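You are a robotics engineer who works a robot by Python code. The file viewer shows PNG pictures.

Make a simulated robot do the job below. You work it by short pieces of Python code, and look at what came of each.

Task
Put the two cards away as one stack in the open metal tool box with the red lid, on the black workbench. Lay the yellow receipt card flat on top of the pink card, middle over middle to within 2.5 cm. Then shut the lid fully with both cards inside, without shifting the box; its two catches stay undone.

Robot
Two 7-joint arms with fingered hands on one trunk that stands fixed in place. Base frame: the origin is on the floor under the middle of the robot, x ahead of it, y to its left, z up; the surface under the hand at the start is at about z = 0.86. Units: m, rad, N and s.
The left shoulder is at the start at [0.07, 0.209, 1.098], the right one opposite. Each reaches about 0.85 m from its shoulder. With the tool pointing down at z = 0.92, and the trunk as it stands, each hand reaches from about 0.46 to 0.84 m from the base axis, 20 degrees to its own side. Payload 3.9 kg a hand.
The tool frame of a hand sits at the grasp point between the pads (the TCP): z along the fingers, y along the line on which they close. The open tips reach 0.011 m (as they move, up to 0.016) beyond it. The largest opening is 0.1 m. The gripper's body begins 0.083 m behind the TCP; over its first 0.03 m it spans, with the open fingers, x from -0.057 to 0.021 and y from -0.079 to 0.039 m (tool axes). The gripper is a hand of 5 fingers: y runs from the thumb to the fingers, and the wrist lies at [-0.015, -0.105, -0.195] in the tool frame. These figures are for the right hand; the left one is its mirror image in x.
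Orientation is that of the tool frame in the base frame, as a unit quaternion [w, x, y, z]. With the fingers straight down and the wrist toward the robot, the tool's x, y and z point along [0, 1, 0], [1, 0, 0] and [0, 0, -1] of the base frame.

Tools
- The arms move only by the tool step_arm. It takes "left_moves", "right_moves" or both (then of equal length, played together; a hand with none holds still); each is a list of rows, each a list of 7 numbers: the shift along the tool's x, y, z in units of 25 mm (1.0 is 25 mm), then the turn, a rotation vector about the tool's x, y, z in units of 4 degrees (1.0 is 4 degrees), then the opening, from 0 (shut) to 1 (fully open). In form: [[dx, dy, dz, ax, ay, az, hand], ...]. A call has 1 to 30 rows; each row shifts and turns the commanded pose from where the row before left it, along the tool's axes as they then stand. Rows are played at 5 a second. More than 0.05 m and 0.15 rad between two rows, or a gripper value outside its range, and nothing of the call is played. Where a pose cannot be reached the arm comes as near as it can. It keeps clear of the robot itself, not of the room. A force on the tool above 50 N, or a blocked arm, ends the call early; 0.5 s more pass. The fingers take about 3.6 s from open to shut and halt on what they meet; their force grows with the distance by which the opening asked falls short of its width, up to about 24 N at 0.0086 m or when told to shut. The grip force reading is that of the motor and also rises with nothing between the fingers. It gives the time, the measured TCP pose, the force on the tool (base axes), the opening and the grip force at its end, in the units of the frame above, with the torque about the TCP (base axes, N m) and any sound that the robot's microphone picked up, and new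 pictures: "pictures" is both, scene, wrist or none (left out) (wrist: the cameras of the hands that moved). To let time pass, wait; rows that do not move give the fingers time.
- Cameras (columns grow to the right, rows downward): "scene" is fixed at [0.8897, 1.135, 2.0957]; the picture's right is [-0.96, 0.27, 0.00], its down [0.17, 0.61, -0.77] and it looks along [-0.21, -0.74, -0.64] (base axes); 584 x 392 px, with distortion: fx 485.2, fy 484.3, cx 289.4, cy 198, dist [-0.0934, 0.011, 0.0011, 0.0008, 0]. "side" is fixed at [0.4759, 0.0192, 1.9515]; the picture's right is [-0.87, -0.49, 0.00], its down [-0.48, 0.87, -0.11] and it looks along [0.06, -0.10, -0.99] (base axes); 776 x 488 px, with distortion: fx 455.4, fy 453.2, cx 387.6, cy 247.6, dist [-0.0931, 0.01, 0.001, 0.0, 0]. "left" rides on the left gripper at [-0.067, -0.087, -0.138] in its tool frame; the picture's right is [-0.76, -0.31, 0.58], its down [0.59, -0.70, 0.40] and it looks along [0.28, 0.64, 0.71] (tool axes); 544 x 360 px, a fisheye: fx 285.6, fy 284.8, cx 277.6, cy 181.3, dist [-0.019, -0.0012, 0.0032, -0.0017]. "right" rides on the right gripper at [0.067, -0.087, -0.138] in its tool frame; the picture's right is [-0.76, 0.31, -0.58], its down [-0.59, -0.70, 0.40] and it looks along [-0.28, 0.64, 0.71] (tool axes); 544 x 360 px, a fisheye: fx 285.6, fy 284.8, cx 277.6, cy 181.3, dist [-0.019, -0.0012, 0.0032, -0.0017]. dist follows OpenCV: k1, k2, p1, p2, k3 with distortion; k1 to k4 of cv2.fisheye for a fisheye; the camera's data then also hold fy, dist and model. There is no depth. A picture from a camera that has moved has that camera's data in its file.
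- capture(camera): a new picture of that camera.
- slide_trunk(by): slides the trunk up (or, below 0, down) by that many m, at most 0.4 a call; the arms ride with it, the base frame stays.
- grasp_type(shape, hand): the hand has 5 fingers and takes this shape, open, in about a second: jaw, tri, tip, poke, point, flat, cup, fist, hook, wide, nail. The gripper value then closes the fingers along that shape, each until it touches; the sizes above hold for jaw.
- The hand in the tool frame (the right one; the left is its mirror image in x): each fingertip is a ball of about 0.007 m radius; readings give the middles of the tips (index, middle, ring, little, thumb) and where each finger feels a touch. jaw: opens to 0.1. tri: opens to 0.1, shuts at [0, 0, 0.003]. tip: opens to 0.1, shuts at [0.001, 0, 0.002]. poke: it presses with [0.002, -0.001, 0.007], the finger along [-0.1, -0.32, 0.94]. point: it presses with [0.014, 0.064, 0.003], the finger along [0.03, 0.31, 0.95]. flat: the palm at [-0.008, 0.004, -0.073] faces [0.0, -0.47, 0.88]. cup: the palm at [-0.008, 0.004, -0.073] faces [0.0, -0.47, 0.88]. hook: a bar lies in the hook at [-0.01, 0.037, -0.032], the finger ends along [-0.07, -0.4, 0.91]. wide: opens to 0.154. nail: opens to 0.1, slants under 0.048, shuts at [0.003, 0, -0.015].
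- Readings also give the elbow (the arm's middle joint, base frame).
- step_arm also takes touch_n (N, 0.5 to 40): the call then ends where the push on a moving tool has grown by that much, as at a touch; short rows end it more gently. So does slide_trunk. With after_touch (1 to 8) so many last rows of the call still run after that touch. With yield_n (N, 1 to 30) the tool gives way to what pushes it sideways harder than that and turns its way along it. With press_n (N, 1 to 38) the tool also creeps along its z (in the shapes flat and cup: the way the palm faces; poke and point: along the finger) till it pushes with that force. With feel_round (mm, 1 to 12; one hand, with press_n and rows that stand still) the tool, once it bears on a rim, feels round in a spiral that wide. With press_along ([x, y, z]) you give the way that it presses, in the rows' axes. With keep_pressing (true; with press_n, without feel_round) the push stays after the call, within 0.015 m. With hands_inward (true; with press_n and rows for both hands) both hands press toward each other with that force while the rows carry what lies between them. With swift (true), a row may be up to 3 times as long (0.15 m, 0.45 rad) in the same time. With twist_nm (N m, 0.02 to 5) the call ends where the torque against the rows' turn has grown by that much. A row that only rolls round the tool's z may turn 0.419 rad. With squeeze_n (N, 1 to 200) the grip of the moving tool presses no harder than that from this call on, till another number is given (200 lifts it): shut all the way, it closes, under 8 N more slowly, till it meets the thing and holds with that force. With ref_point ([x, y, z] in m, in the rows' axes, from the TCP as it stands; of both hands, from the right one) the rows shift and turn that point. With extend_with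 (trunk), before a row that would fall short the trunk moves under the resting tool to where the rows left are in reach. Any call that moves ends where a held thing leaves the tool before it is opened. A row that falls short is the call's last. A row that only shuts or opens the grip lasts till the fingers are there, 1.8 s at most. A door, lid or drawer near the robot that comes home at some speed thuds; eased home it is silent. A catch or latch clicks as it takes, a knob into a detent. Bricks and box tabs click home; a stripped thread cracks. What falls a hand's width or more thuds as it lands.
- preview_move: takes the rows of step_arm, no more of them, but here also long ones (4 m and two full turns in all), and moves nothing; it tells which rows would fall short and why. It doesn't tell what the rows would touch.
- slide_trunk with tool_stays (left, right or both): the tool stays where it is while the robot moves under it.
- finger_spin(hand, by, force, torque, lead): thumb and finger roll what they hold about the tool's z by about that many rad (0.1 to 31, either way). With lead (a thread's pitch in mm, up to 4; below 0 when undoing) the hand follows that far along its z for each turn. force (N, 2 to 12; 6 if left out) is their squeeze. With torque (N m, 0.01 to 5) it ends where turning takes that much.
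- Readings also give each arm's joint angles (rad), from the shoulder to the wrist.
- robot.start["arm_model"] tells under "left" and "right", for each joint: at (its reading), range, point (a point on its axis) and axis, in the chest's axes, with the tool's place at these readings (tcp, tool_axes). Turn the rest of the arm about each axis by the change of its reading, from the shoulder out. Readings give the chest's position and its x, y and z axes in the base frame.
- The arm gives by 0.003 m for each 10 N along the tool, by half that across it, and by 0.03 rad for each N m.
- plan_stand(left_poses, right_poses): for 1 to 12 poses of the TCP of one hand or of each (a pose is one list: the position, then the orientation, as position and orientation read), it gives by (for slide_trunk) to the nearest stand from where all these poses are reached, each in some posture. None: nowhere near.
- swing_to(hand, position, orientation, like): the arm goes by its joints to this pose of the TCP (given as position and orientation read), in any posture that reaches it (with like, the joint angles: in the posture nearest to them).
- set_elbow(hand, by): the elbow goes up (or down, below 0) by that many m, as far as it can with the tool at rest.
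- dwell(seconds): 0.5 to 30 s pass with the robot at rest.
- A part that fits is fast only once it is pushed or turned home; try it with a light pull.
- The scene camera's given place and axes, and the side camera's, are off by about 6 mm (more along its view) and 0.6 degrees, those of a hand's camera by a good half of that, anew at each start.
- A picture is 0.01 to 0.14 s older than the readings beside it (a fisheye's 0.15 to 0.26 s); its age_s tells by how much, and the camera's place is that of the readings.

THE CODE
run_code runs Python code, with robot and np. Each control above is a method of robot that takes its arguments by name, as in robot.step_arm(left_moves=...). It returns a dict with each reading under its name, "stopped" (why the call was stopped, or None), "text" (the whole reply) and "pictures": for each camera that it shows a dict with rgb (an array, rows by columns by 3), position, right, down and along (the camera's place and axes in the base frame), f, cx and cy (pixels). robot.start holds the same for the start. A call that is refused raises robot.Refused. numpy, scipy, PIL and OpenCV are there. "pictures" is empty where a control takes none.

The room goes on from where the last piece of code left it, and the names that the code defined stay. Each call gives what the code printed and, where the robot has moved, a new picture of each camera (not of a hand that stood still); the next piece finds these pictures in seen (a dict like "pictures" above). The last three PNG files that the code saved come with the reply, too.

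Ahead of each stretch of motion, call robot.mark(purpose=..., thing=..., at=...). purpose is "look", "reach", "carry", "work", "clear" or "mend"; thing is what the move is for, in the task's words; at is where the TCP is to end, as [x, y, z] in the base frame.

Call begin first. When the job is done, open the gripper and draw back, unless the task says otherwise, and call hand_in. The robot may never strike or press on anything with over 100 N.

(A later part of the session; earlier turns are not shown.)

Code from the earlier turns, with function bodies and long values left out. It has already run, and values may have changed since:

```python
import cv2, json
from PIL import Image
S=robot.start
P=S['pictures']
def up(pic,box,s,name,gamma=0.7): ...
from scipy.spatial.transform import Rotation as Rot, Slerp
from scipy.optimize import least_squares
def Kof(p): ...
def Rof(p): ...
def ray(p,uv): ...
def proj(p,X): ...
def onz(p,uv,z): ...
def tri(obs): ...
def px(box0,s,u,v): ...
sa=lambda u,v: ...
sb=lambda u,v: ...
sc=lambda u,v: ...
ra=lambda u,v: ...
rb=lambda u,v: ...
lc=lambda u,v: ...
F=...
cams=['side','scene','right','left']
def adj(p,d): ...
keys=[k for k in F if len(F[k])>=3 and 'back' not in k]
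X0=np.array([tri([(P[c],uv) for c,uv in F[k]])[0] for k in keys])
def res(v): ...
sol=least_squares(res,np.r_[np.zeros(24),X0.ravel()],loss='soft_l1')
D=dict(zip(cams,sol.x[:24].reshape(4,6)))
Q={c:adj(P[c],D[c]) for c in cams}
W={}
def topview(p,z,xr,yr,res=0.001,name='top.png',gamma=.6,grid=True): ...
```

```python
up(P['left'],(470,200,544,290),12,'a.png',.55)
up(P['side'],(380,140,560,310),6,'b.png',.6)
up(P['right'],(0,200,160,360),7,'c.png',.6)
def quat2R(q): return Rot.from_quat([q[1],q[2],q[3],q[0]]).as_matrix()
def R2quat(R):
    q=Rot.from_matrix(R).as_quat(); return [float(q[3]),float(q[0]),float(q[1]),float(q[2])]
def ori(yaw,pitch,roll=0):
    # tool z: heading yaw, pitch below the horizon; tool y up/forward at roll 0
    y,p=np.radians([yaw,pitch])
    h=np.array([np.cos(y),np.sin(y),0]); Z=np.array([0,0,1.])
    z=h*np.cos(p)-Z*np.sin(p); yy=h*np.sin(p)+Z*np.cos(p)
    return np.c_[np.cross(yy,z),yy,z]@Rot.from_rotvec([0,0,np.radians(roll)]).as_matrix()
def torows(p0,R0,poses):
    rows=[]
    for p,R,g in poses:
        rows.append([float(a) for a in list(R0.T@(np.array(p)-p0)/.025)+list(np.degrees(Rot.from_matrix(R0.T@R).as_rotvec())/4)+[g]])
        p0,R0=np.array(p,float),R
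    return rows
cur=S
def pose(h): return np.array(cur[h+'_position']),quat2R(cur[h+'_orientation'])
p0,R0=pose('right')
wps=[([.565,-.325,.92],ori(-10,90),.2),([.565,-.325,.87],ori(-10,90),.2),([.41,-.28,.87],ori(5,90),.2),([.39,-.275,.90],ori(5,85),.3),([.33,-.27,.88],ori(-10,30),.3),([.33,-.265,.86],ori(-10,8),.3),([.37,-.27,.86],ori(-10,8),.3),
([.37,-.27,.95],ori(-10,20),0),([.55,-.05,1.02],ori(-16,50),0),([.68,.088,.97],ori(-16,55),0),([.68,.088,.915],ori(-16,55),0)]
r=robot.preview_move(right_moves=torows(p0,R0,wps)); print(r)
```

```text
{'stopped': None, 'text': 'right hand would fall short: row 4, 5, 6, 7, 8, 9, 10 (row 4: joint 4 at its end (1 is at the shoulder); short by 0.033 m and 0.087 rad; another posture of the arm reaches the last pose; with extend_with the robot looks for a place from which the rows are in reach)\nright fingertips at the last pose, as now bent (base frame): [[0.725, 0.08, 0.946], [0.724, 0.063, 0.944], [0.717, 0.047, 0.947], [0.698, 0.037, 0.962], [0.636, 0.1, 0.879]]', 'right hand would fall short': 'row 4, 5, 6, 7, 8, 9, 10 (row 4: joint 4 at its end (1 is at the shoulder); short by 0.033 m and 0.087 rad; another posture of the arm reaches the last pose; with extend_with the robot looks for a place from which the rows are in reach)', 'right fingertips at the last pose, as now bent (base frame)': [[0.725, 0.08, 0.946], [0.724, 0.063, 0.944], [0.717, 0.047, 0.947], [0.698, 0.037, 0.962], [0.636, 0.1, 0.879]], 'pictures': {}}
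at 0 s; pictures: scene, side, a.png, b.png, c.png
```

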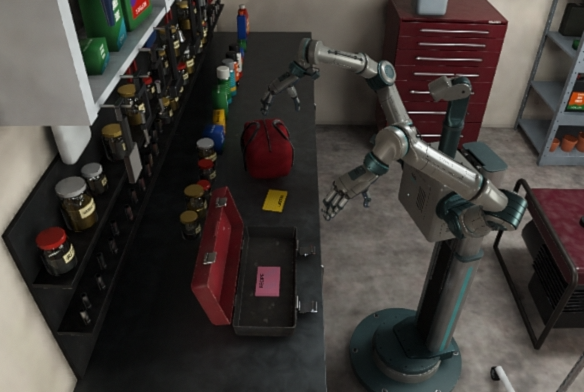

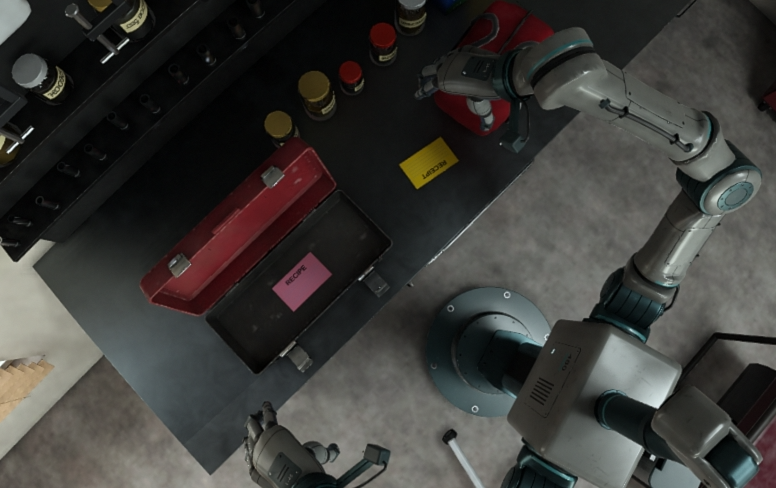

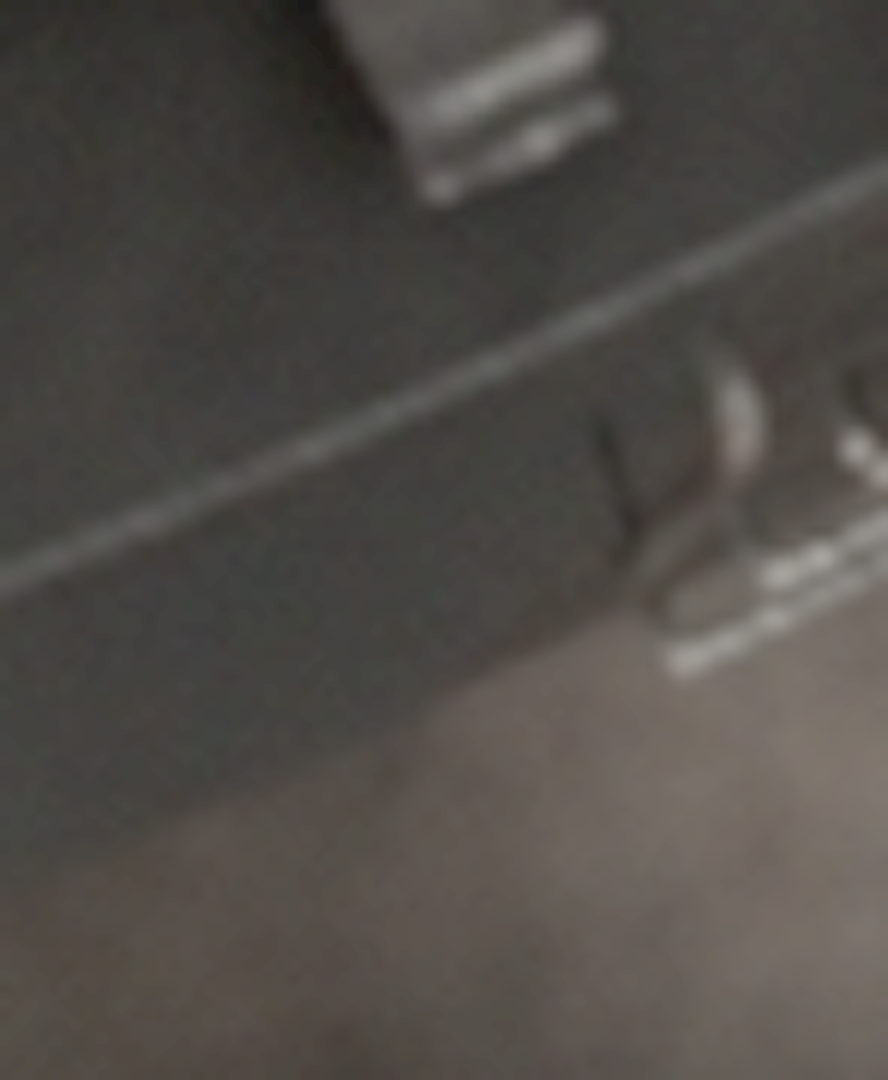

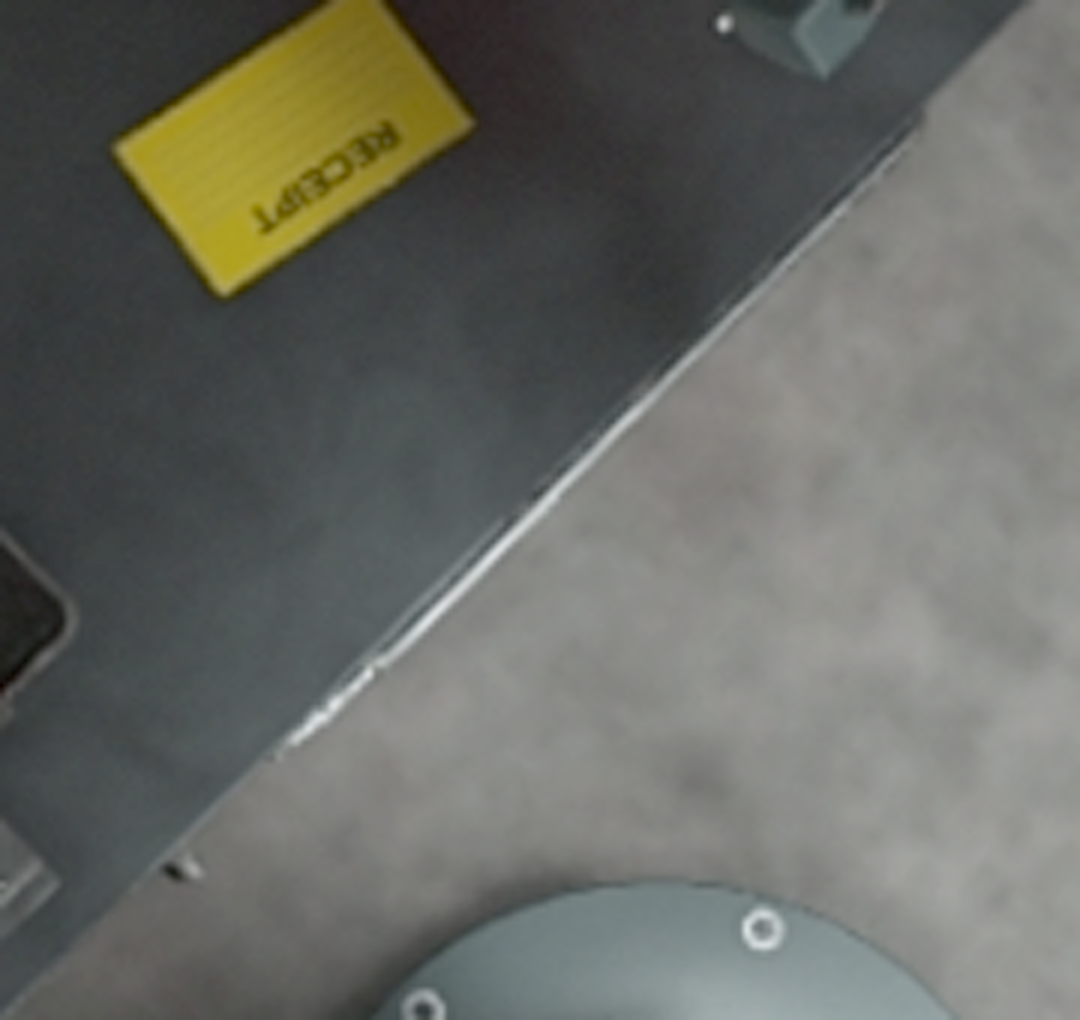

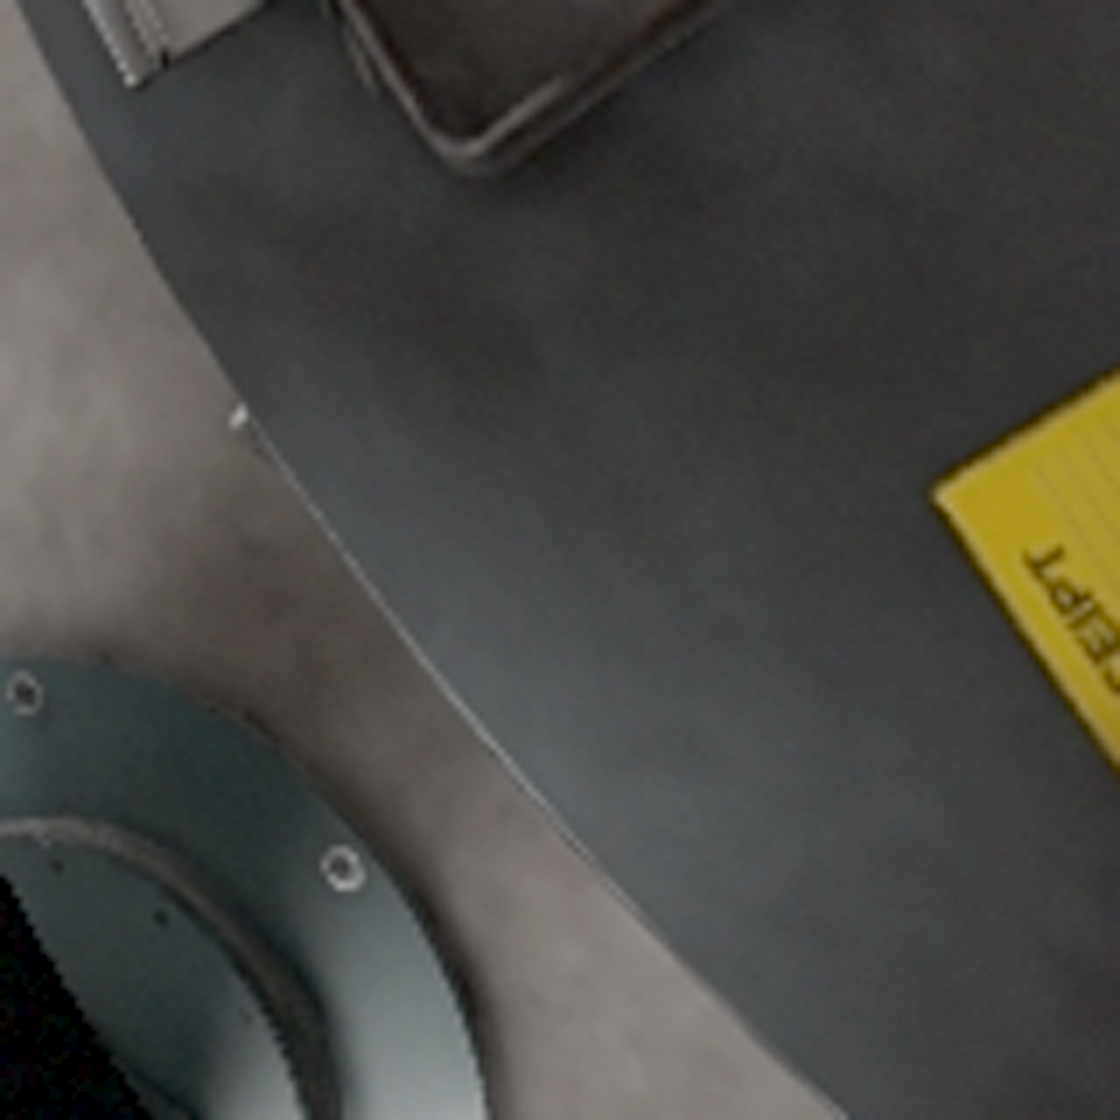

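```python
from scipy.ndimage import map_coordinates
def edge_pts(p,ys,z,x_of,half=.015):
    g=p['rgb'].astype(float).mean(2); out=[]
    for y in ys:
        xs=x_of(y)+np.arange(-half,half,.0003)
        uv=proj(p,np.c_[xs,np.full(len(xs),y),np.full(len(xs),z)])
        v=map_coordinates(g,[uv[:,1],uv[:,0]],order=3)
        d=-np.gradient(v); i=np.argmax(d); out.append([xs[i],y,d[i]])
    return np.array(out)
xo=lambda y:.4645+.295*y
for z in(.855,.858,.861):
  for c,ys in(('side',np.r_[np.arange(0,.36,.01),np.arange(-.62,-.48,.01)]),('right',np.arange(-.4,.1,.01)),('scene',np.r_[np.arange(-.7,-.2,.01),np.arange(-.1,.04,.01),np.arange(.1,.3,.01)])):
    e=edge_pts(Q[c],ys,z,xo); k=np.polyfit(e[:,1],e[:,0],1); m=np.abs(e[:,0]-np.polyval(k,e[:,1]))<.003; k=np.polyfit(e[m,1],e[m,0],1)
    print(z,c,k,np.degrees(np.arctan(k[0])),m.mean(),np.polyval(k,-.27))
print('pull left end',tri([(Q['left'],px((470,200),12,672,662)),(Q['side'],px((380,140),6,282,755))]))
print('key',tri([(Q['left'],px((470,200),12,742,420)),(Q['side'],px((380,140),6,185,868)),(Q['scene'],sc(762,832)[1])]))
AM=S['arm_model']
def fk(h,q,chest=np.array([0,0,1.0984]),allp=False):
    m=AM[h]; R=np.eye(3); t=np.zeros(3); pts=[];axs=[]
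    for i in range(7):
        a=np.array(m['axis'][i]);a/=np.linalg.norm(a);p=np.array(m['point'][i])
        pts.append(R@p+t+chest);axs.append(R@a)
        Ri=cv2.Rodrigues(a*(q[i]-m['at'][i]))[0]
        t=R@(p-Ri@p)+t; R=R@Ri
    pos=R@np.array(m['tcp'])+t+chest; Rt=R@np.array(m['tool_axes']).T
    return (pos,Rt,np.array(pts),np.array(axs)) if allp else (pos,Rt)
def ik(h,p,R,q0,cz=1.0984,it=150):
    rg=np.array(AM[h]['range']); q=np.clip(np.array(q0,float),rg[:,0]+.01,rg[:,1]-.01); ch=np.array([0,0,cz])
    for _ in range(it):
        pos,Rt,pts,axs=fk(h,q,ch,True)
        e=np.r_[p-pos,.3*cv2.Rodrigues(R@Rt.T)[0].ravel()]
        if np.linalg.norm(e)<2e-4: break
        J=np.r_[np.cross(axs,pos-pts).T,.3*axs.T]
        for k in range(3):
            dq=J.T@np.linalg.solve(J@J.T+1e-4*np.eye(6),e)
            bad=((q<=rg[:,0]+.011)&(dq<0))|((q>=rg[:,1]-.011)&(dq>0))
            if not bad.any():break
            J[:,bad]=0
        dq*=min(1,.3/(np.abs(dq).max()+1e-9)); q=np.clip(q+dq,rg[:,0]+.01,rg[:,1]-.01)
    return q,np.linalg.norm(e)
def sols(h,p,R,cz=1.0984,n=40):
    rg=np.array(AM[h]['range']);out=[];rs=np.random.RandomState(0)
    for _ in range(n):
        q,e=ik(h,np.array(p),R,rs.uniform(rg[:,0],rg[:,1]),cz,80)
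        if e<1e-3: out.append(np.r_[q,fk(h,q,np.array([0,0,cz]),True)[2][3]])
    out=np.array(out); return out[np.argsort(out[:,0])].round(2) if len(out) else out
print('right thumb under');print(sols('right',[.37,-.27,.86],ori(-10,8)))
print('right drag end');print(sols('right',[.41,-.28,.87],ori(0,90),1.19))
```

```text
0.855 side [0.2947 0.4661] 16.422586300752783 1.0 0.38649747268740237
0.855 right [0.2956 0.4648] 16.46545843873801 0.3 0.3849758264462811
0.855 scene [0.293  0.4665] 16.333213255975735 0.9529411764705882 0.3873721906561929
0.858 side [0.2948 0.466 ] 16.42372000172017 1.0 0.38646307661294316
0.858 right [0.2925 0.465 ] 16.3051513971531 0.38 0.38599364161849703
0.858 scene [0.2932 0.4668] 16.343195437358887 0.9411764705882353 0.38761409540712805
0.861 side [0.2947 0.4661] 16.42062212086225 1.0 0.38648257864356445
0.861 right [0.3019 0.4659] 16.80042201401081 0.36 0.3843942583732062
0.861 scene [0.2931 0.467 ] 16.337215761168164 0.9411764705882353 0.3878417795143664
pull left end (array([ 0.4108, -0.163 ,  0.1699]), [array([0.4, 0.4]), array([-0.7, -0.2])])
key (array([ 0.4425, -0.0406,  0.7344]), [array([-1.,  1.]), array([ 0.6, -0.4]), array([-0.4, -0.4])])
right thumb under
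[[-0.63  1.23  2.55  2.23  1.98 -1.95  2.87  0.02 -0.47  0.99]
 [-0.06  1.36  1.93  2.23  2.24 -2.21  2.99  0.08 -0.48  1.01]
 [-0.06  1.36  1.93  2.23  2.24 -2.21  2.99  0.08 -0.48  1.01]
 [-0.06  1.36  1.93  2.23  2.24 -2.21  2.99  0.08 -0.48  1.01]
 [-0.06  1.36  1.93  2.23  2.24 -2.21  2.99  0.08 -0.48  1.01]
 [-0.06  1.36  1.93  2.23  2.24 -2.21  2.99  0.08 -0.48  1.01]
 [ 0.64  1.35  1.2   2.23 -2.54  2.44 -1.88  0.11 -0.48  1.02]
 [ 1.01  1.3   0.81  2.23  2.7  -2.64 -2.99  0.14 -0.48  1.03]
 [ 1.02  1.3   0.8   2.23  2.71 -2.65 -2.98  0.14 -0.48  1.03]
 [ 1.14  1.25  0.66  2.23 -2.74  2.8  -2.17  0.16 -0.48  1.03]
 [ 1.18  1.24  0.62  2.23 -2.78  2.85 -2.22  0.16 -0.48  1.03]
 [ 2.17  2.56 -0.07  2.23  1.23 -1.26  2.85 -0.11 -0.37  0.94]
 [ 2.17  2.55 -0.07  2.23  1.23 -1.26  2.85 -0.11 -0.37  0.94]
 [ 2.17  2.47 -0.1   2.23  1.32 -1.33  2.83 -0.1  -0.38  0.94]
 [ 2.29  2.12 -0.31  2.23  1.72 -1.69  2.81 -0.03 -0.45  0.97]
 [ 2.37  2.01 -0.42  2.23 -2.43  1.82 -1.45 -0.   -0.46  0.98]
 [ 2.39  2.   -0.45  2.23 -2.43  1.84 -1.46  0.   -0.47  0.98]
 [ 2.43  1.96 -0.5   2.23 -2.43  1.88 -1.49  0.01 -0.47  0.99]]
right drag end
[[-1.12  1.38 -2.47  2.42  0.34  1.07 -2.44  0.05 -0.5   1.15]
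 [-1.03  1.35 -2.55  2.42 -2.22 -1.09  1.25  0.04 -0.49  1.14]
 [-1.03  1.35 -2.56  2.42  0.33  1.09 -2.48  0.04 -0.49  1.14]
 [ 0.08  1.78  2.53  2.42 -2.35 -0.87  1.54  0.09 -0.49  1.24]
 [ 0.6   1.7   2.03  2.42  0.35  0.93 -2.2   0.07 -0.5   1.21]
 [ 0.66  1.7   1.98  2.42  0.35  0.94 -2.2   0.07 -0.5   1.21]
 [ 1.12  1.69  1.53  2.42 -2.27 -0.97  1.39  0.07 -0.5   1.19]
 [ 1.56  1.7   1.11  2.42 -2.26 -1.01  1.34  0.06 -0.5   1.18]
 [ 1.84  1.73  0.84  2.42  0.34  1.04 -2.39  0.05 -0.5   1.16]
 [ 1.98  1.75  0.71  2.42 -2.23 -1.06  1.28  0.05 -0.5   1.16]
 [ 2.29 -0.39 -0.43  2.42 -0.89  1.02  0.51  0.29 -0.11  1.35]
 [ 2.41 -0.1  -0.34  2.42  2.81 -0.84 -2.45  0.28 -0.19  1.39]
 [ 2.59  0.47 -0.25  2.42 -0.31  0.61 -0.55  0.23 -0.35  1.39]
 [ 2.68  2.54  0.25  2.42  0.04  1.56  2.99 -0.01 -0.38  0.97]
 [ 2.68  2.54  0.25  2.42  0.04  1.56  2.99 -0.01 -0.38  0.97]
 [ 2.78  1.01 -0.28  2.42  0.2   0.68 -1.52  0.15 -0.46  1.32]
 [ 2.96  1.23 -0.39  2.42  0.31  0.79 -1.86  0.11 -0.48  1.27]]
at 0 s; pictures: none, as the robot has not moved
```

```python
def prev(h,wps,start=None):
    p0,R0=pose(h)
    r=robot.preview_move(**{h+'_moves':torows(p0,R0,wps)}); return r['text']
def short(h,wps): return prev(h,wps).split('\n')[0]
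print('A drag',short('right',[([.553,-.32,.92],ori(0,90),.3),([.553,-.32,.87],ori(0,90),.3),([.44,-.22,.87],ori(55,90),.3)]))
print('A drag2',short('right',[([.553,-.32,.92],ori(20,90),.3),([.553,-.32,.87],ori(20,90),.3),([.43,-.25,.87],ori(75,90),.3)]))
print('D drag',short('right',[([.553,-.32,.92],ori(65,90),.3),([.553,-.32,.87],ori(65,90),.3),([.42,-.27,.87],ori(30,90),.3)]))
print('D',short('right',[([.553,-.32,.92],ori(65,90),.3),([.553,-.32,.87],ori(65,90),.3),([.42,-.27,.87],ori(30,90),.3),([.41,-.28,.89],ori(30,85),.3),([.32,-.32,.885],ori(30,40),.3),([.32,-.32,.86],ori(30,8),.3),([.36,-.3,.86],ori(30,8),.3),([.36,-.3,.95],ori(30,15),0),([.6,-.05,1.03],ori(60,45),0),([.676,.08,.955],ori(74,55),0)]))
print("A' thumb under",short('left',[([.4,-.02,1.05],ori(-40,45),.3),([.36,-.14,.87],ori(-61,8),.3),([.39,-.2,.86],ori(-61,8),.3),([.39,-.2,.95],ori(-61,15),0),([.6,.0,1.03],ori(-90,45),0),([.68,.095,.955],ori(-106,55),0)]))
for sg in(1,-1):
  print("A palm up",sg,short('left',[([.44,.1,1.15],ori(-25,65,sg*60),.3),([.4,-.02,1.03],ori(-45,35,sg*120),.3),([.36,-.14,.87],ori(-61,8,180),.3),([.39,-.2,.86],ori(-61,8,180),.3),([.39,-.2,.95],ori(-61,15,180),0),([.6,.0,1.03],ori(-90,35,180),0),([.68,.1,.94],ori(-106,45,180),0)]))
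print('left thumb under');print(sols('left',[.39,-.2,.86],ori(-61,8)))
print('left palm up');print(sols('left',[.39,-.2,.86],ori(-61,8,180)))
print('right thumb under yaw30');print(sols('right',[.36,-.3,.86],ori(30,8)))
```

```text
A drag every row is in reach
A drag2 every row is in reach
D drag every row is in reach
D every row is in reach
A' thumb under left hand would fall short: row 1, 2, 3, 4, 5, 6 (row 1: joint 4 at its end (1 is at the shoulder); short by 0.126 m and 0.349 rad; no clear posture reaches the last pose from here; with extend_with the robot looks for a place from which the rows are in reach)
A palm up 1 left hand would fall short: row 7 (row 7: joint 3, 7 at its end (1 is at the shoulder); short by 0.099 m and 0.192 rad; another posture of the arm reaches the last pose; with extend_with the robot looks for a place from which the rows are in reach)
A palm up -1 left hand would fall short: row 2, 3, 4, 5 (row 2: joint 1, 7 at its end (1 is at the shoulder); short by 0.108 m and 0.593 rad; another posture of the arm reaches the last pose; with extend_with the robot looks for a place from which the rows are in reach)
left thumb under
[[ 0.    0.22  2.25  1.74  0.02 -0.61 -2.66  0.09  0.25  0.81]
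 [ 0.01  0.23  2.25  1.74  2.85  0.61  0.17  0.09  0.25  0.81]
 [ 0.01  0.23  2.25  1.74  2.85  0.61  0.17  0.09  0.25  0.81]
 [ 0.17  0.33  2.07  1.74  0.47 -0.63 -2.98  0.13  0.28  0.82]
 [ 0.17  0.33  2.07  1.74  0.47 -0.63 -2.98  0.13  0.28  0.82]
 [ 0.24  0.36  2.    1.74 -2.85  0.66 -0.27  0.15  0.29  0.83]
 [ 0.45  0.43  1.77  1.74  1.05 -0.79  2.99  0.2   0.3   0.85]
 [ 0.45  0.43  1.77  1.74  1.05 -0.79  2.99  0.2   0.3   0.85]
 [ 0.46  0.43  1.76  1.74  1.06 -0.79  2.99  0.2   0.3   0.86]
 [ 0.61  0.44  1.59  1.74  1.29 -0.91  2.92  0.23  0.31  0.88]
 [ 0.73  0.44  1.47  1.74  1.45 -1.01  2.89  0.25  0.3   0.89]
 [ 0.78  0.43  1.42  1.74  1.51 -1.05  2.89  0.26  0.3   0.9 ]
 [ 1.06  0.35  1.11  1.74 -2.02  1.34 -0.97  0.31  0.28  0.95]
 [ 1.28  0.22  0.88  1.74 -1.91  1.61 -1.07  0.34  0.25  1.  ]
 [ 1.51 -0.03  0.61  1.74  2.66 -1.99 -2.99  0.36  0.18  1.06]
 [ 1.51 -0.03  0.61  1.74  2.66 -1.99 -2.99  0.36  0.18  1.06]
 [ 1.7  -0.39  0.36  1.74 -1.71  2.47 -1.26  0.33  0.09  1.1 ]
 [ 1.7  -0.39  0.36  1.74 -1.71  2.47 -1.26  0.33  0.09  1.1 ]
 [ 1.7  -0.39  0.36  1.74 -1.71  2.47 -1.26  0.33  0.09  1.1 ]]
left palm up
[[ 0.61  0.28  1.94  2.13 -2.26 -1.51 -2.31  0.24  0.26  0.87]
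 [ 0.72  0.32  1.86  2.13  0.06  1.45  0.07  0.26  0.27  0.89]
 [ 0.73  0.32  1.85  2.13 -2.24 -1.45 -2.23  0.26  0.27  0.89]
 [ 1.    0.37  1.65  2.13  0.2   1.31  0.35  0.31  0.28  0.95]
 [ 1.07  0.37  1.6   2.13  0.23  1.27  0.41  0.32  0.29  0.97]
 [ 1.11  0.37  1.58  2.13  0.24  1.25  0.44  0.32  0.29  0.97]
 [ 1.4   0.34  1.36  2.13  0.34  1.08  0.74  0.35  0.28  1.05]
 [ 1.46  0.33  1.32  2.13  0.36  1.05  0.8   0.35  0.27  1.06]
 [ 1.65  0.27  1.19  2.13 -2.26 -0.92 -1.64  0.35  0.26  1.11]
 [ 1.67  0.26  1.17  2.13 -2.26 -0.91 -1.62  0.36  0.26  1.12]
 [ 1.77  0.22  1.11  2.13  0.41  0.85  1.16  0.35  0.25  1.14]
 [ 1.79  0.21  1.09  2.13 -2.3  -0.83 -1.51  0.35  0.24  1.15]
 [ 1.8   0.2   1.09  2.13 -2.3  -0.83 -1.51  0.35  0.24  1.15]
 [ 2.17 -0.05  0.87  2.13 -2.58 -0.59 -0.97  0.32  0.17  1.24]
 [ 2.18 -0.05  0.87  2.13  0.25  0.59  1.88  0.32  0.17  1.25]
 [ 2.35 -0.21  0.8   2.13 -2.84 -0.52 -0.54  0.28  0.13  1.28]
 [ 2.49 -0.35  0.76  2.13 -0.2   0.51  2.73  0.25  0.09  1.3 ]
 [ 2.51 -0.37  0.75  2.13 -0.23  0.51  2.79  0.24  0.08  1.3 ]]
right thumb under yaw30
[[-0.7   0.08 -2.56  1.98  2.23  1.41  0.74 -0.09 -0.25  0.86]
 [-0.7   1.71  2.56  1.98  1.88 -2.11 -2.58  0.1  -0.5   1.1 ]
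 [-0.7   0.08 -2.56  1.98 -0.11 -1.41 -1.6  -0.09 -0.25  0.86]
 [-0.69  0.06 -2.55  1.98  2.2   1.42  0.75 -0.09 -0.24  0.86]
 [-0.55 -0.11 -2.43  1.98  1.94  1.56  0.86 -0.06 -0.2   0.84]
 [-0.43 -0.24 -2.31  1.98 -0.37 -1.71 -1.19 -0.03 -0.16  0.83]
 [-0.39 -0.27 -2.28  1.98  1.67  1.76  0.91 -0.02 -0.15  0.83]
 [-0.23 -0.38 -2.13  1.98 -0.43 -1.95 -0.96  0.02 -0.12  0.83]
 [-0.22 -0.39 -2.12  1.98 -0.43 -1.96 -0.95  0.03 -0.12  0.83]
 [-0.21 -0.39 -2.12  1.98  1.42  1.97  0.91  0.03 -0.12  0.83]
 [-0.03  1.65  1.94  1.98  1.76 -2.   -2.61  0.08 -0.5   1.09]
 [ 1.27  1.69  0.71  1.98 -2.73  1.87 -0.67  0.05 -0.5   1.08]
 [ 1.6   1.77  0.43  1.98 -2.75  1.77 -0.58  0.03 -0.49  1.07]
 [ 1.76  1.87  0.33  1.98 -2.79  1.68 -0.48  0.   -0.49  1.06]
 [ 1.86  1.97  0.29  1.98 -2.85  1.58 -0.37 -0.02 -0.48  1.04]
 [ 2.07  1.25 -0.32  1.98 -2.75  2.38 -1.12  0.16 -0.49  1.11]
 [ 2.15  1.32 -0.36  1.98 -2.72  2.27 -1.02  0.14 -0.49  1.11]
 [ 2.16  2.54  0.37  1.98  0.51 -1.29 -2.19 -0.11 -0.38  0.95]
 [ 2.17  2.56  0.37  1.98  0.49 -1.29 -2.17 -0.11 -0.38  0.94]
 [ 2.96  1.49 -1.05  1.98  1.77 -2.01 -2.61  0.08 -0.5   1.09]]
at 0 s; pictures: scene, side
```

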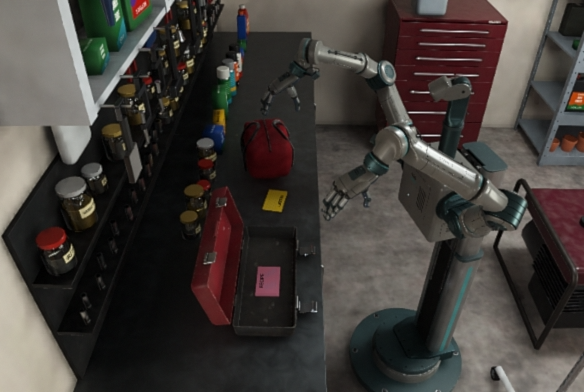

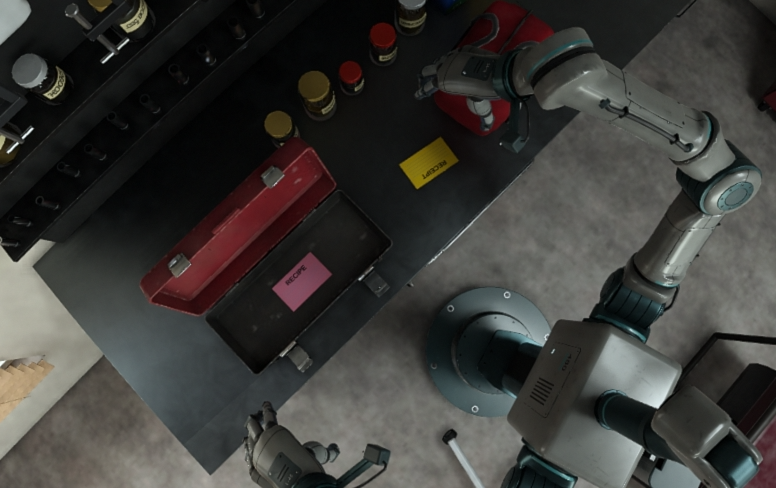

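```python
up(P['side'],(420,0,580,150),7,'a.png',.6)
up(P['scene'],(230,110,310,190),12,'b.png',.6)
up(P['right'],(190,290,370,360),6,'c.png',.6)
ang=np.radians(-16.4); N=np.array([np.cos(ang),np.sin(ang),0]); U=np.array([-N[1],N[0],0]); Z=np.array([0,0,1.]); E0=np.array([.4662,0,0])
ncoord=lambda p:(np.array(p)-E0)@N
hd=lambda yaw:np.array([np.cos(np.radians(yaw)),np.sin(np.radians(yaw)),0])
ZT=.858
c0=np.array([.553,-.321,ZT])
for yc in(-.24,-.28):
 for yw in(15,22,30,38):
  for pt in (0,6):
    c1=np.array([.4662+.2945*yc,yc,ZT])+N*.013; h=hd(yw)
    w=[(c0+hd(64)*.024+Z*.05,ori(64,90),.4),(c0+hd(64)*.024+Z*.015,ori(64,90),.4),(c1+h*.024+Z*.015,ori(yw,90),.4),(c1+h*.015+Z*.035,ori(yw,85),.4),(c1-h*.08+Z*.035,ori(yw,45),.3),(c1-h*.095+Z*.002,ori(yw,pt),.3),(c1-h*.048+Z*.002,ori(yw,pt),.3),(c1-h*.048+Z*.06,ori(yw,15),0),([.56,-.08,1.04],ori(58,45),0),([.676,.08,.99],ori(74,55),0),([.676,.08,.955],ori(74,55),0)]
    print(yc,yw,pt,short('right',w)[:150])
```

```text
-0.24 15 0 right hand would fall short: row 5, 6, 7, 8, 9 (row 5: joint 4 at its end (1 is at the shoulder); short by 0.096 m and 0.698 rad; another posture of t
-0.24 15 6 right hand would fall short: row 5, 6, 7, 8, 9 (row 5: joint 4 at its end (1 is at the shoulder); short by 0.096 m and 0.698 rad; another posture of t
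-0.24 22 0 right hand would fall short: row 5, 6, 7, 8, 9 (row 5: joint 4 at its end (1 is at the shoulder); short by 0.091 m and 0.663 rad; another posture of t
-0.24 22 6 right hand would fall short: row 5, 6, 7, 8, 9 (row 5: joint 4 at its end (1 is at the shoulder); short by 0.091 m and 0.663 rad; another posture of t
-0.24 30 0 right hand would fall short: row 5, 6 (row 5: joint 4 at its end (1 is at the shoulder); short by 0.077 m and 0.559 rad; another posture of the arm re
-0.24 30 6 right hand would fall short: row 5, 6 (row 5: joint 4 at its end (1 is at the shoulder); short by 0.077 m and 0.559 rad; another posture of the arm re
-0.24 38 0 every row is in reach
-0.24 38 6 every row is in reach
-0.28 15 0 right hand would fall short: row 5, 6, 7, 8, 9 (row 5: joint 4 at its end (1 is at the shoulder); short by 0.093 m and 0.681 rad; another posture of t
-0.28 15 6 right hand would fall short: row 5, 6, 7, 8, 9 (row 5: joint 4 at its end (1 is at the shoulder); short by 0.093 m and 0.681 rad; another posture of t
-0.28 22 0 right hand would fall short: row 5, 6, 7 (row 5: joint 4 at its end (1 is at the shoulder); short by 0.085 m and 0.628 rad; another posture of the arm
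-0.28 22 6 right hand would fall short: row 5, 6, 7, 8, 9 (row 5: joint 4 at its end (1 is at the shoulder); short by 0.085 m and 0.628 rad; another posture of t
-0.28 30 0 every row is in reach
-0.28 30 6 every row is in reach
-0.28 38 0 every row is in reach
-0.28 38 6 every row is in reach
at 0 s; pictures: scene, side, a.png, b.png, c.png
```

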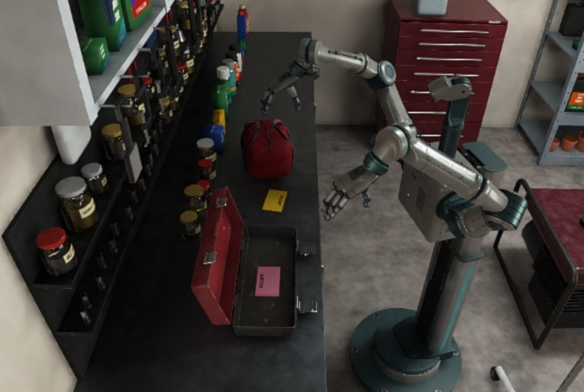

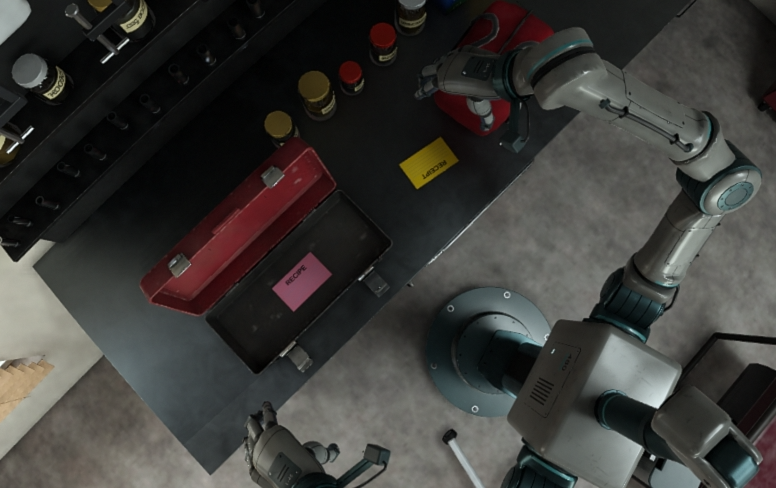

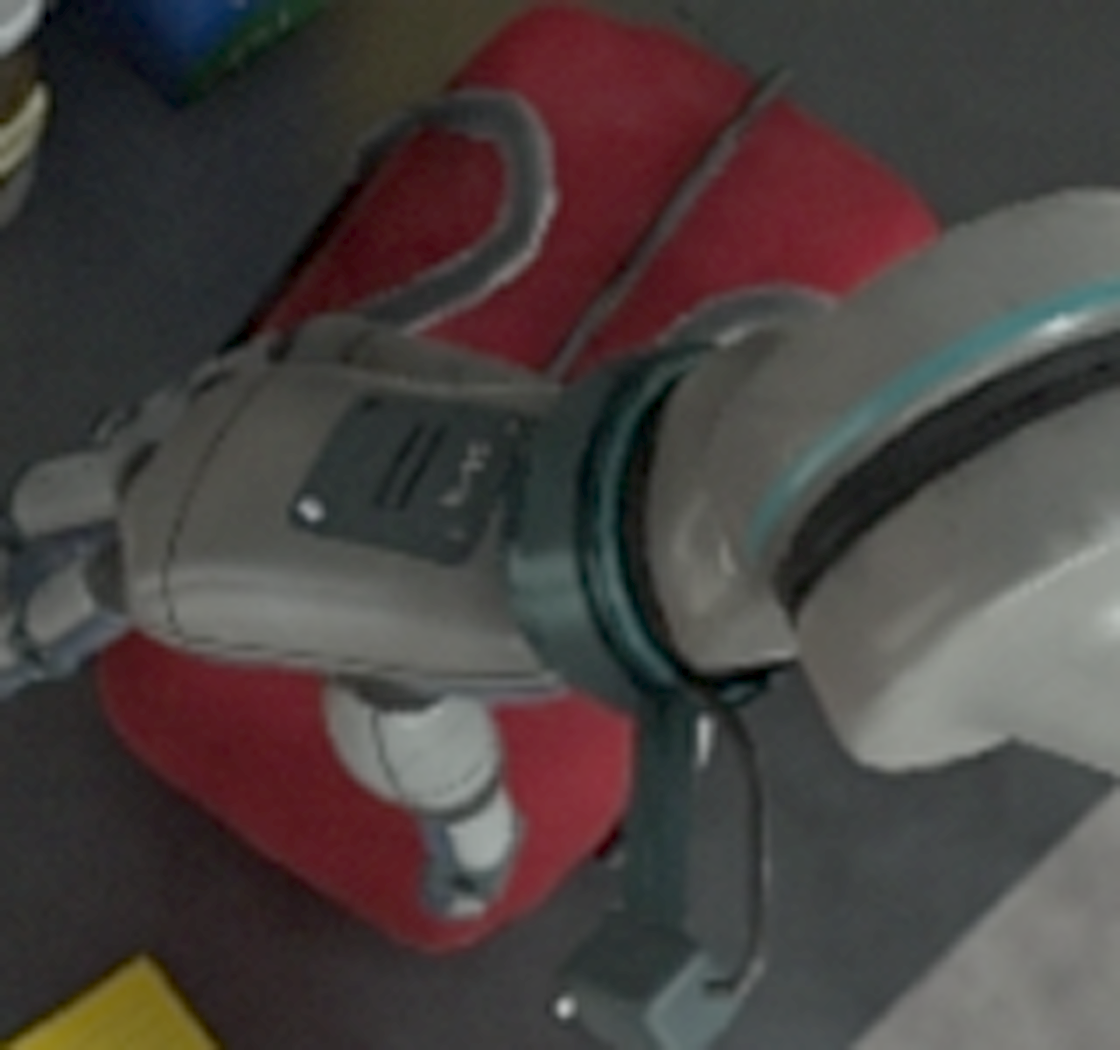

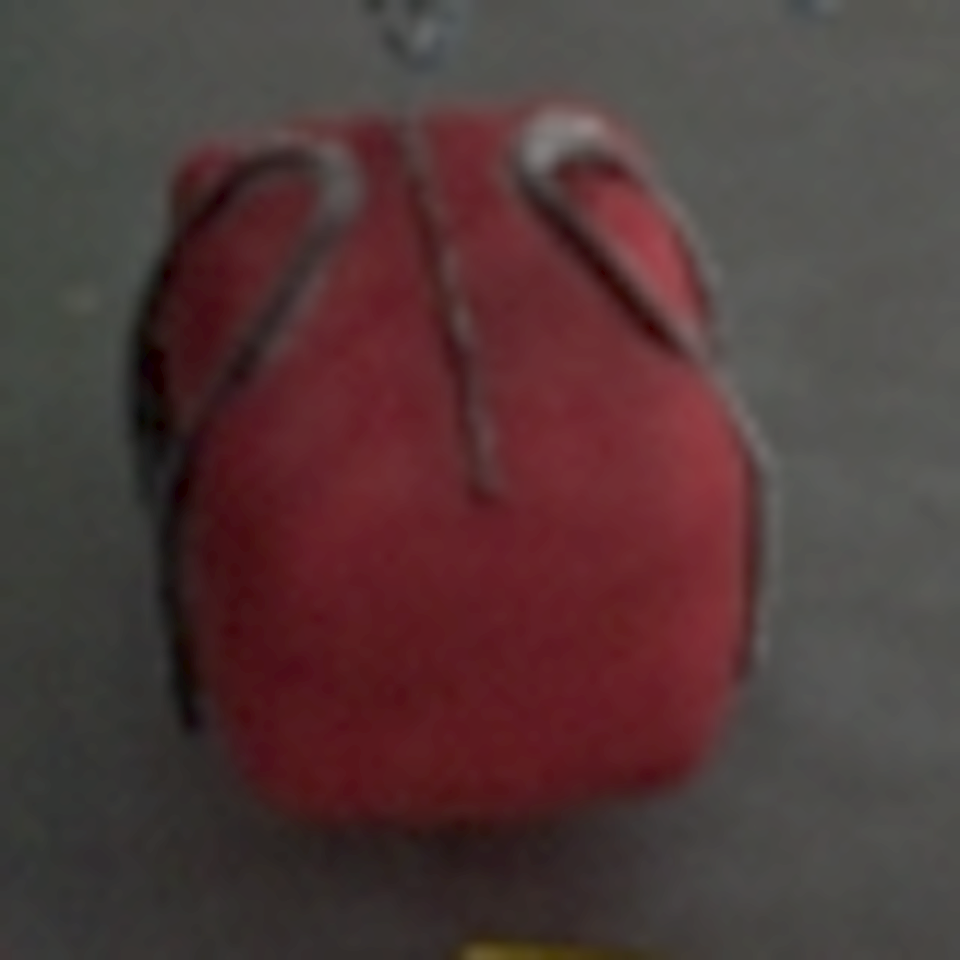

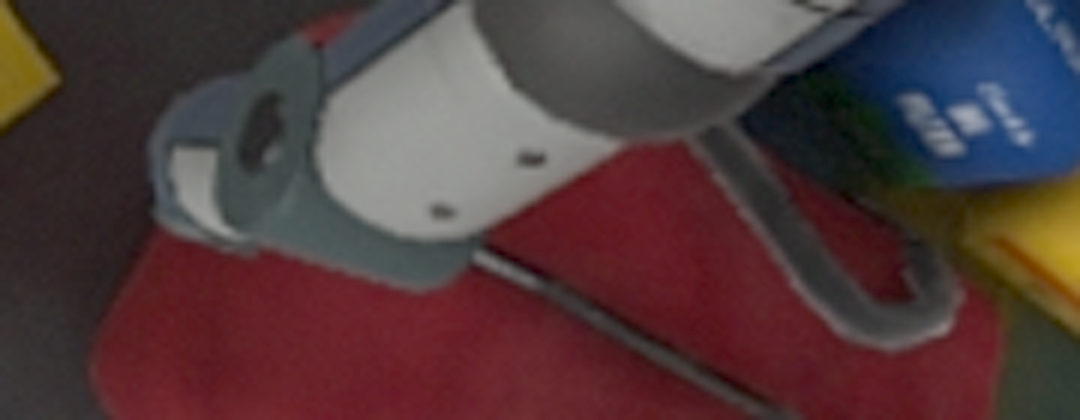

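```python
print('zip far',tri([(Q['side'],px((420,0),7,788,72)),(Q['scene'],px((230,110),12,405,115))]))
print('handle',tri([(Q['side'],px((420,0),7,535,120)),(Q['scene'],px((230,110),12,335,160)),(Q['right'],px((190,290),6,915,335))]))
for z in (.98,1.0,1.02): print('zip near',onz(Q['scene'],px((230,110),12,488,495),z), onz(Q['side'],[px((420,0),7,100,700),px((420,0),7,270,860),px((420,0),7,440,950)],z-.04))
from scipy.interpolate import PchipInterpolator
from scipy.spatial.transform import RotationSpline
G={'left':1.,'right':1.}
def path(h,wps,v=.15,w=.55,start=None,nmin=3,ease=True):
    p0,R0=start if start else pose(h)
    ps=np.array([p0]+[np.array(a[0],float) for a in wps]); Rs=[R0]+[a[1] for a in wps]; gs=[G[h]]+[a[2] for a in wps]
    qs=Rot.from_matrix(np.array(Rs)).as_quat()
    for i in range(1,len(qs)):
        if qs[i]@qs[i-1]<0: qs[i]*=-1
    dt=[max(np.linalg.norm(ps[i+1]-ps[i])/v,Rot.from_matrix(Rs[i].T@Rs[i+1]).magnitude()/w,abs(gs[i+1]-gs[i])*3.2,.02) for i in range(len(wps))]
    t=np.r_[0,np.cumsum(dt)]
    n=max(nmin,int(np.ceil(t[-1]*5))+(2 if ease else 0))
    sp=np.ones(n)
    if ease: sp=np.minimum(1,np.minimum(np.arange(1,n+1),np.arange(n,0,-1))/3)
    tt=np.cumsum(sp)/sp.sum()*t[-1]
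    pp=PchipInterpolator(t,ps)(tt); qq=PchipInterpolator(t,qs)(tt); gg=np.interp(tt,t,gs)
    poses=[(pp[i],Rot.from_quat(qq[i]).as_matrix(),float(np.clip(gg[i],0,1))) for i in range(n)]
    return torows(p0,R0,poses),poses
def show(r,h='right'):
    for l in r['text'].split('\n'):
        if not l.startswith('left' if h=='right' else 'right') and 'chest axes' not in l: print(l)
    print('stopped',r['stopped'])
def step(h,rows,**kw):
    global cur
    r=robot.step_arm(**{h+'_moves':rows},**kw); cur={**cur,**r}; G[h]=rows[-1][6]; show(r,h); return r
def go(h,wps,v=.15,w=.55,nmin=3,**kw):
    rows,_=path(h,wps,v,w,nmin=nmin); return step(h,rows,**kw)
def cam(name,src=None):
    return adj((src or seen)[name],D[name])
rows,ps=path('right',[(c0+hd(64)*.024+Z*.12,ori(54,90),.42),(c0+hd(64)*.024+Z*.04,ori(58,90),.42)],v=.18)
print(len(rows),robot.preview_move(right_moves=rows)['text'])
q=np.array(cur['right_joint angles'])
for p,R,g in ps: q,e=ik('right',p,R,q)
print(q,fk('right',q,allp=True)[2])
```

```text
zip far (array([ 0.5062, -0.7279,  0.9923]), [array([0.7, 1.1]), array([-0.6, -0.2])])
handle (array([ 0.5605, -0.6239,  1.0437]), [array([2. , 4.6]), array([-2.3, -0.8]), array([0.8, 0.4])])
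zip near [ 0.529 -0.488  0.98 ] [[ 0.6097 -0.4365  0.94  ]
 [ 0.5333 -0.4142  0.94  ]
 [ 0.4692 -0.4142  0.94  ]]
zip near [ 0.5355 -0.459   1.    ] [[ 0.6071 -0.4275  0.96  ]
 [ 0.5322 -0.4055  0.96  ]
 [ 0.4693 -0.4056  0.96  ]]
zip near [ 0.5419 -0.4299  1.02  ] [[ 0.6045 -0.4184  0.98  ]
 [ 0.5311 -0.3969  0.98  ]
 [ 0.4695 -0.3969  0.98  ]]
14 every row is in reach
right fingertips at the last pose, as now bent (base frame): [[0.588, -0.25, 0.898], [0.603, -0.258, 0.893], [0.618, -0.267, 0.897], [0.628, -0.278, 0.918], [0.533, -0.349, 0.894]]
[ 2.1863  1.1412  0.7635  1.5562 -0.5006 -1.0594 -0.681 ] [[ 0.07   -0.1395  1.0984]
 [ 0.07   -0.2087  1.0984]
 [ 0.0993 -0.2873  1.1192]
 [ 0.1956 -0.4621  1.161 ]
 [ 0.3061 -0.4596  1.1441]
 [ 0.5203 -0.3966  1.093 ]
 [ 0.5379 -0.3685  1.049 ]]
at 0 s; pictures: scene, side
```

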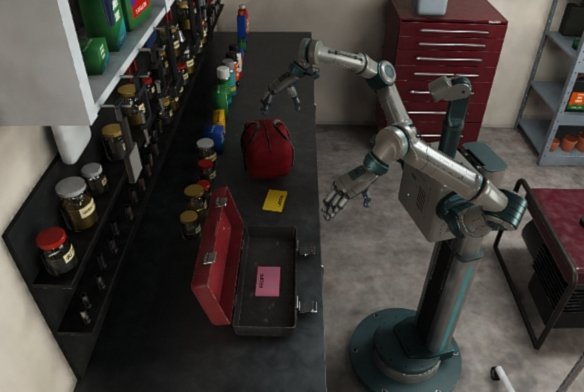

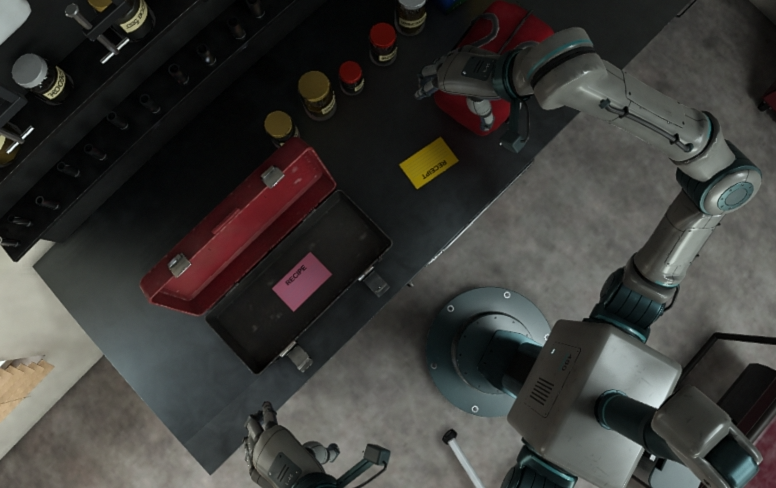

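```python
tgt=c0+hd(64)*.023+Z*.032
robot.mark(purpose='reach',thing='yellow receipt card',at=[float(a) for a in c0+hd(64)*.023+Z*.015])
r=go('right',[(tgt+Z*.09,ori(60,90),.42),(tgt,ori(64,90),.42)],v=.18)
```

```text
time_s: 3.5
right_position: [0.563, -0.3016, 0.8884]
right_orientation: [-0.002, 0.225, 0.974, 0.001]
right_force: [-0.4, -0.6, -0.2]
right_moment: [0.02, -0.02, 0.01]
right_gripper_width: 0.0408
right_finger_force: 0.1
right_shape: jaw
right_fingertips: [[0.0059, 0.0291, 0.0042], [-0.0118, 0.0282, 0.0029], [-0.0268, 0.0298, 0.0013], [-0.0436, 0.0307, -0.0117], [-0.0005, -0.0267, 0.0031]]
right_joint angles: [2.014, 1.148, 0.948, 1.491, -0.482, -1.173, -0.75]
right_elbow: [0.205, -0.4615, 1.144]
right joints allow a turn about the tool's z of: [3.491, -3.665]
trunk travel left (down, up): [-0.74, 0.1]
chest position: [0.0005, -0.0004, 1.0986]
stopped None
at 3 s; pictures: scene, right, side
```

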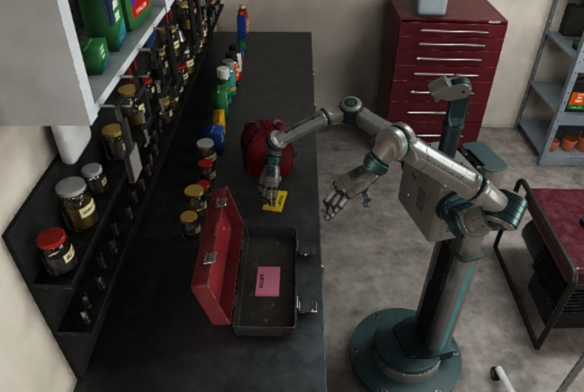

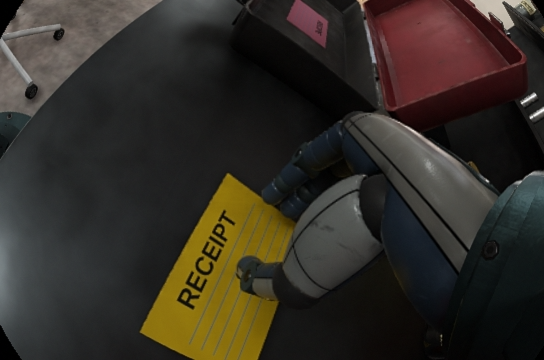

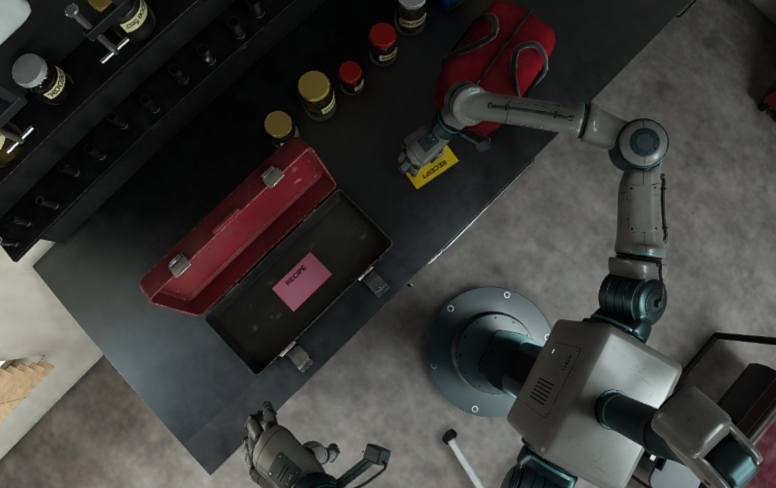

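```python
V1=dict(seen)
def ymask(p):
    hsv=cv2.cvtColor(p['rgb'],cv2.COLOR_RGB2HSV)
    return ((hsv[...,0]>18)&(hsv[...,0]<35)&(hsv[...,1]>150)&(hsv[...,2]>50)).astype(np.uint8)
up(seen['right'],(120,150,330,360),5,'a.png',.8)
up(seen['right'],(220,0,544,150),4,'b.png',.6)
pr=cam('right')
for z in(.854,.858,.862):
    X=onz(pr,[[227.5,172.5],[139,332]],z); print(z,X,np.linalg.norm(X[0]-X[1]))
p,R=pose('right'); tips=p+np.array(cur['right_fingertips'])@R.T; print(tips,proj(pr,tips))
topview(pr,.858,(.35,.7),(-.45,-.1),res=.0004,name='c.png');
```

```text
0.854 [[ 0.5479 -0.2459  0.854 ]
 [ 0.4904 -0.3638  0.854 ]] 0.13116070030261473
0.858 [[ 0.546  -0.2484  0.858 ]
 [ 0.4898 -0.3635  0.858 ]] 0.12812443576102941
0.862 [[ 0.5441 -0.2508  0.862 ]
 [ 0.4893 -0.3633  0.862 ]] 0.12508817121944418
[[ 0.5704 -0.2728  0.8843]
 [ 0.586  -0.2814  0.8855]
 [ 0.6002 -0.2866  0.887 ]
 [ 0.6157 -0.2932  0.8999]
 [ 0.5517 -0.3258  0.8853]] [[276.4072 196.0246]
 [296.4871 210.8715]
 [313.929  219.9658]
 [343.0167 225.8754]
 [255.9157 272.176 ]]
at 3 s; pictures: a.png, b.png, c.png
```

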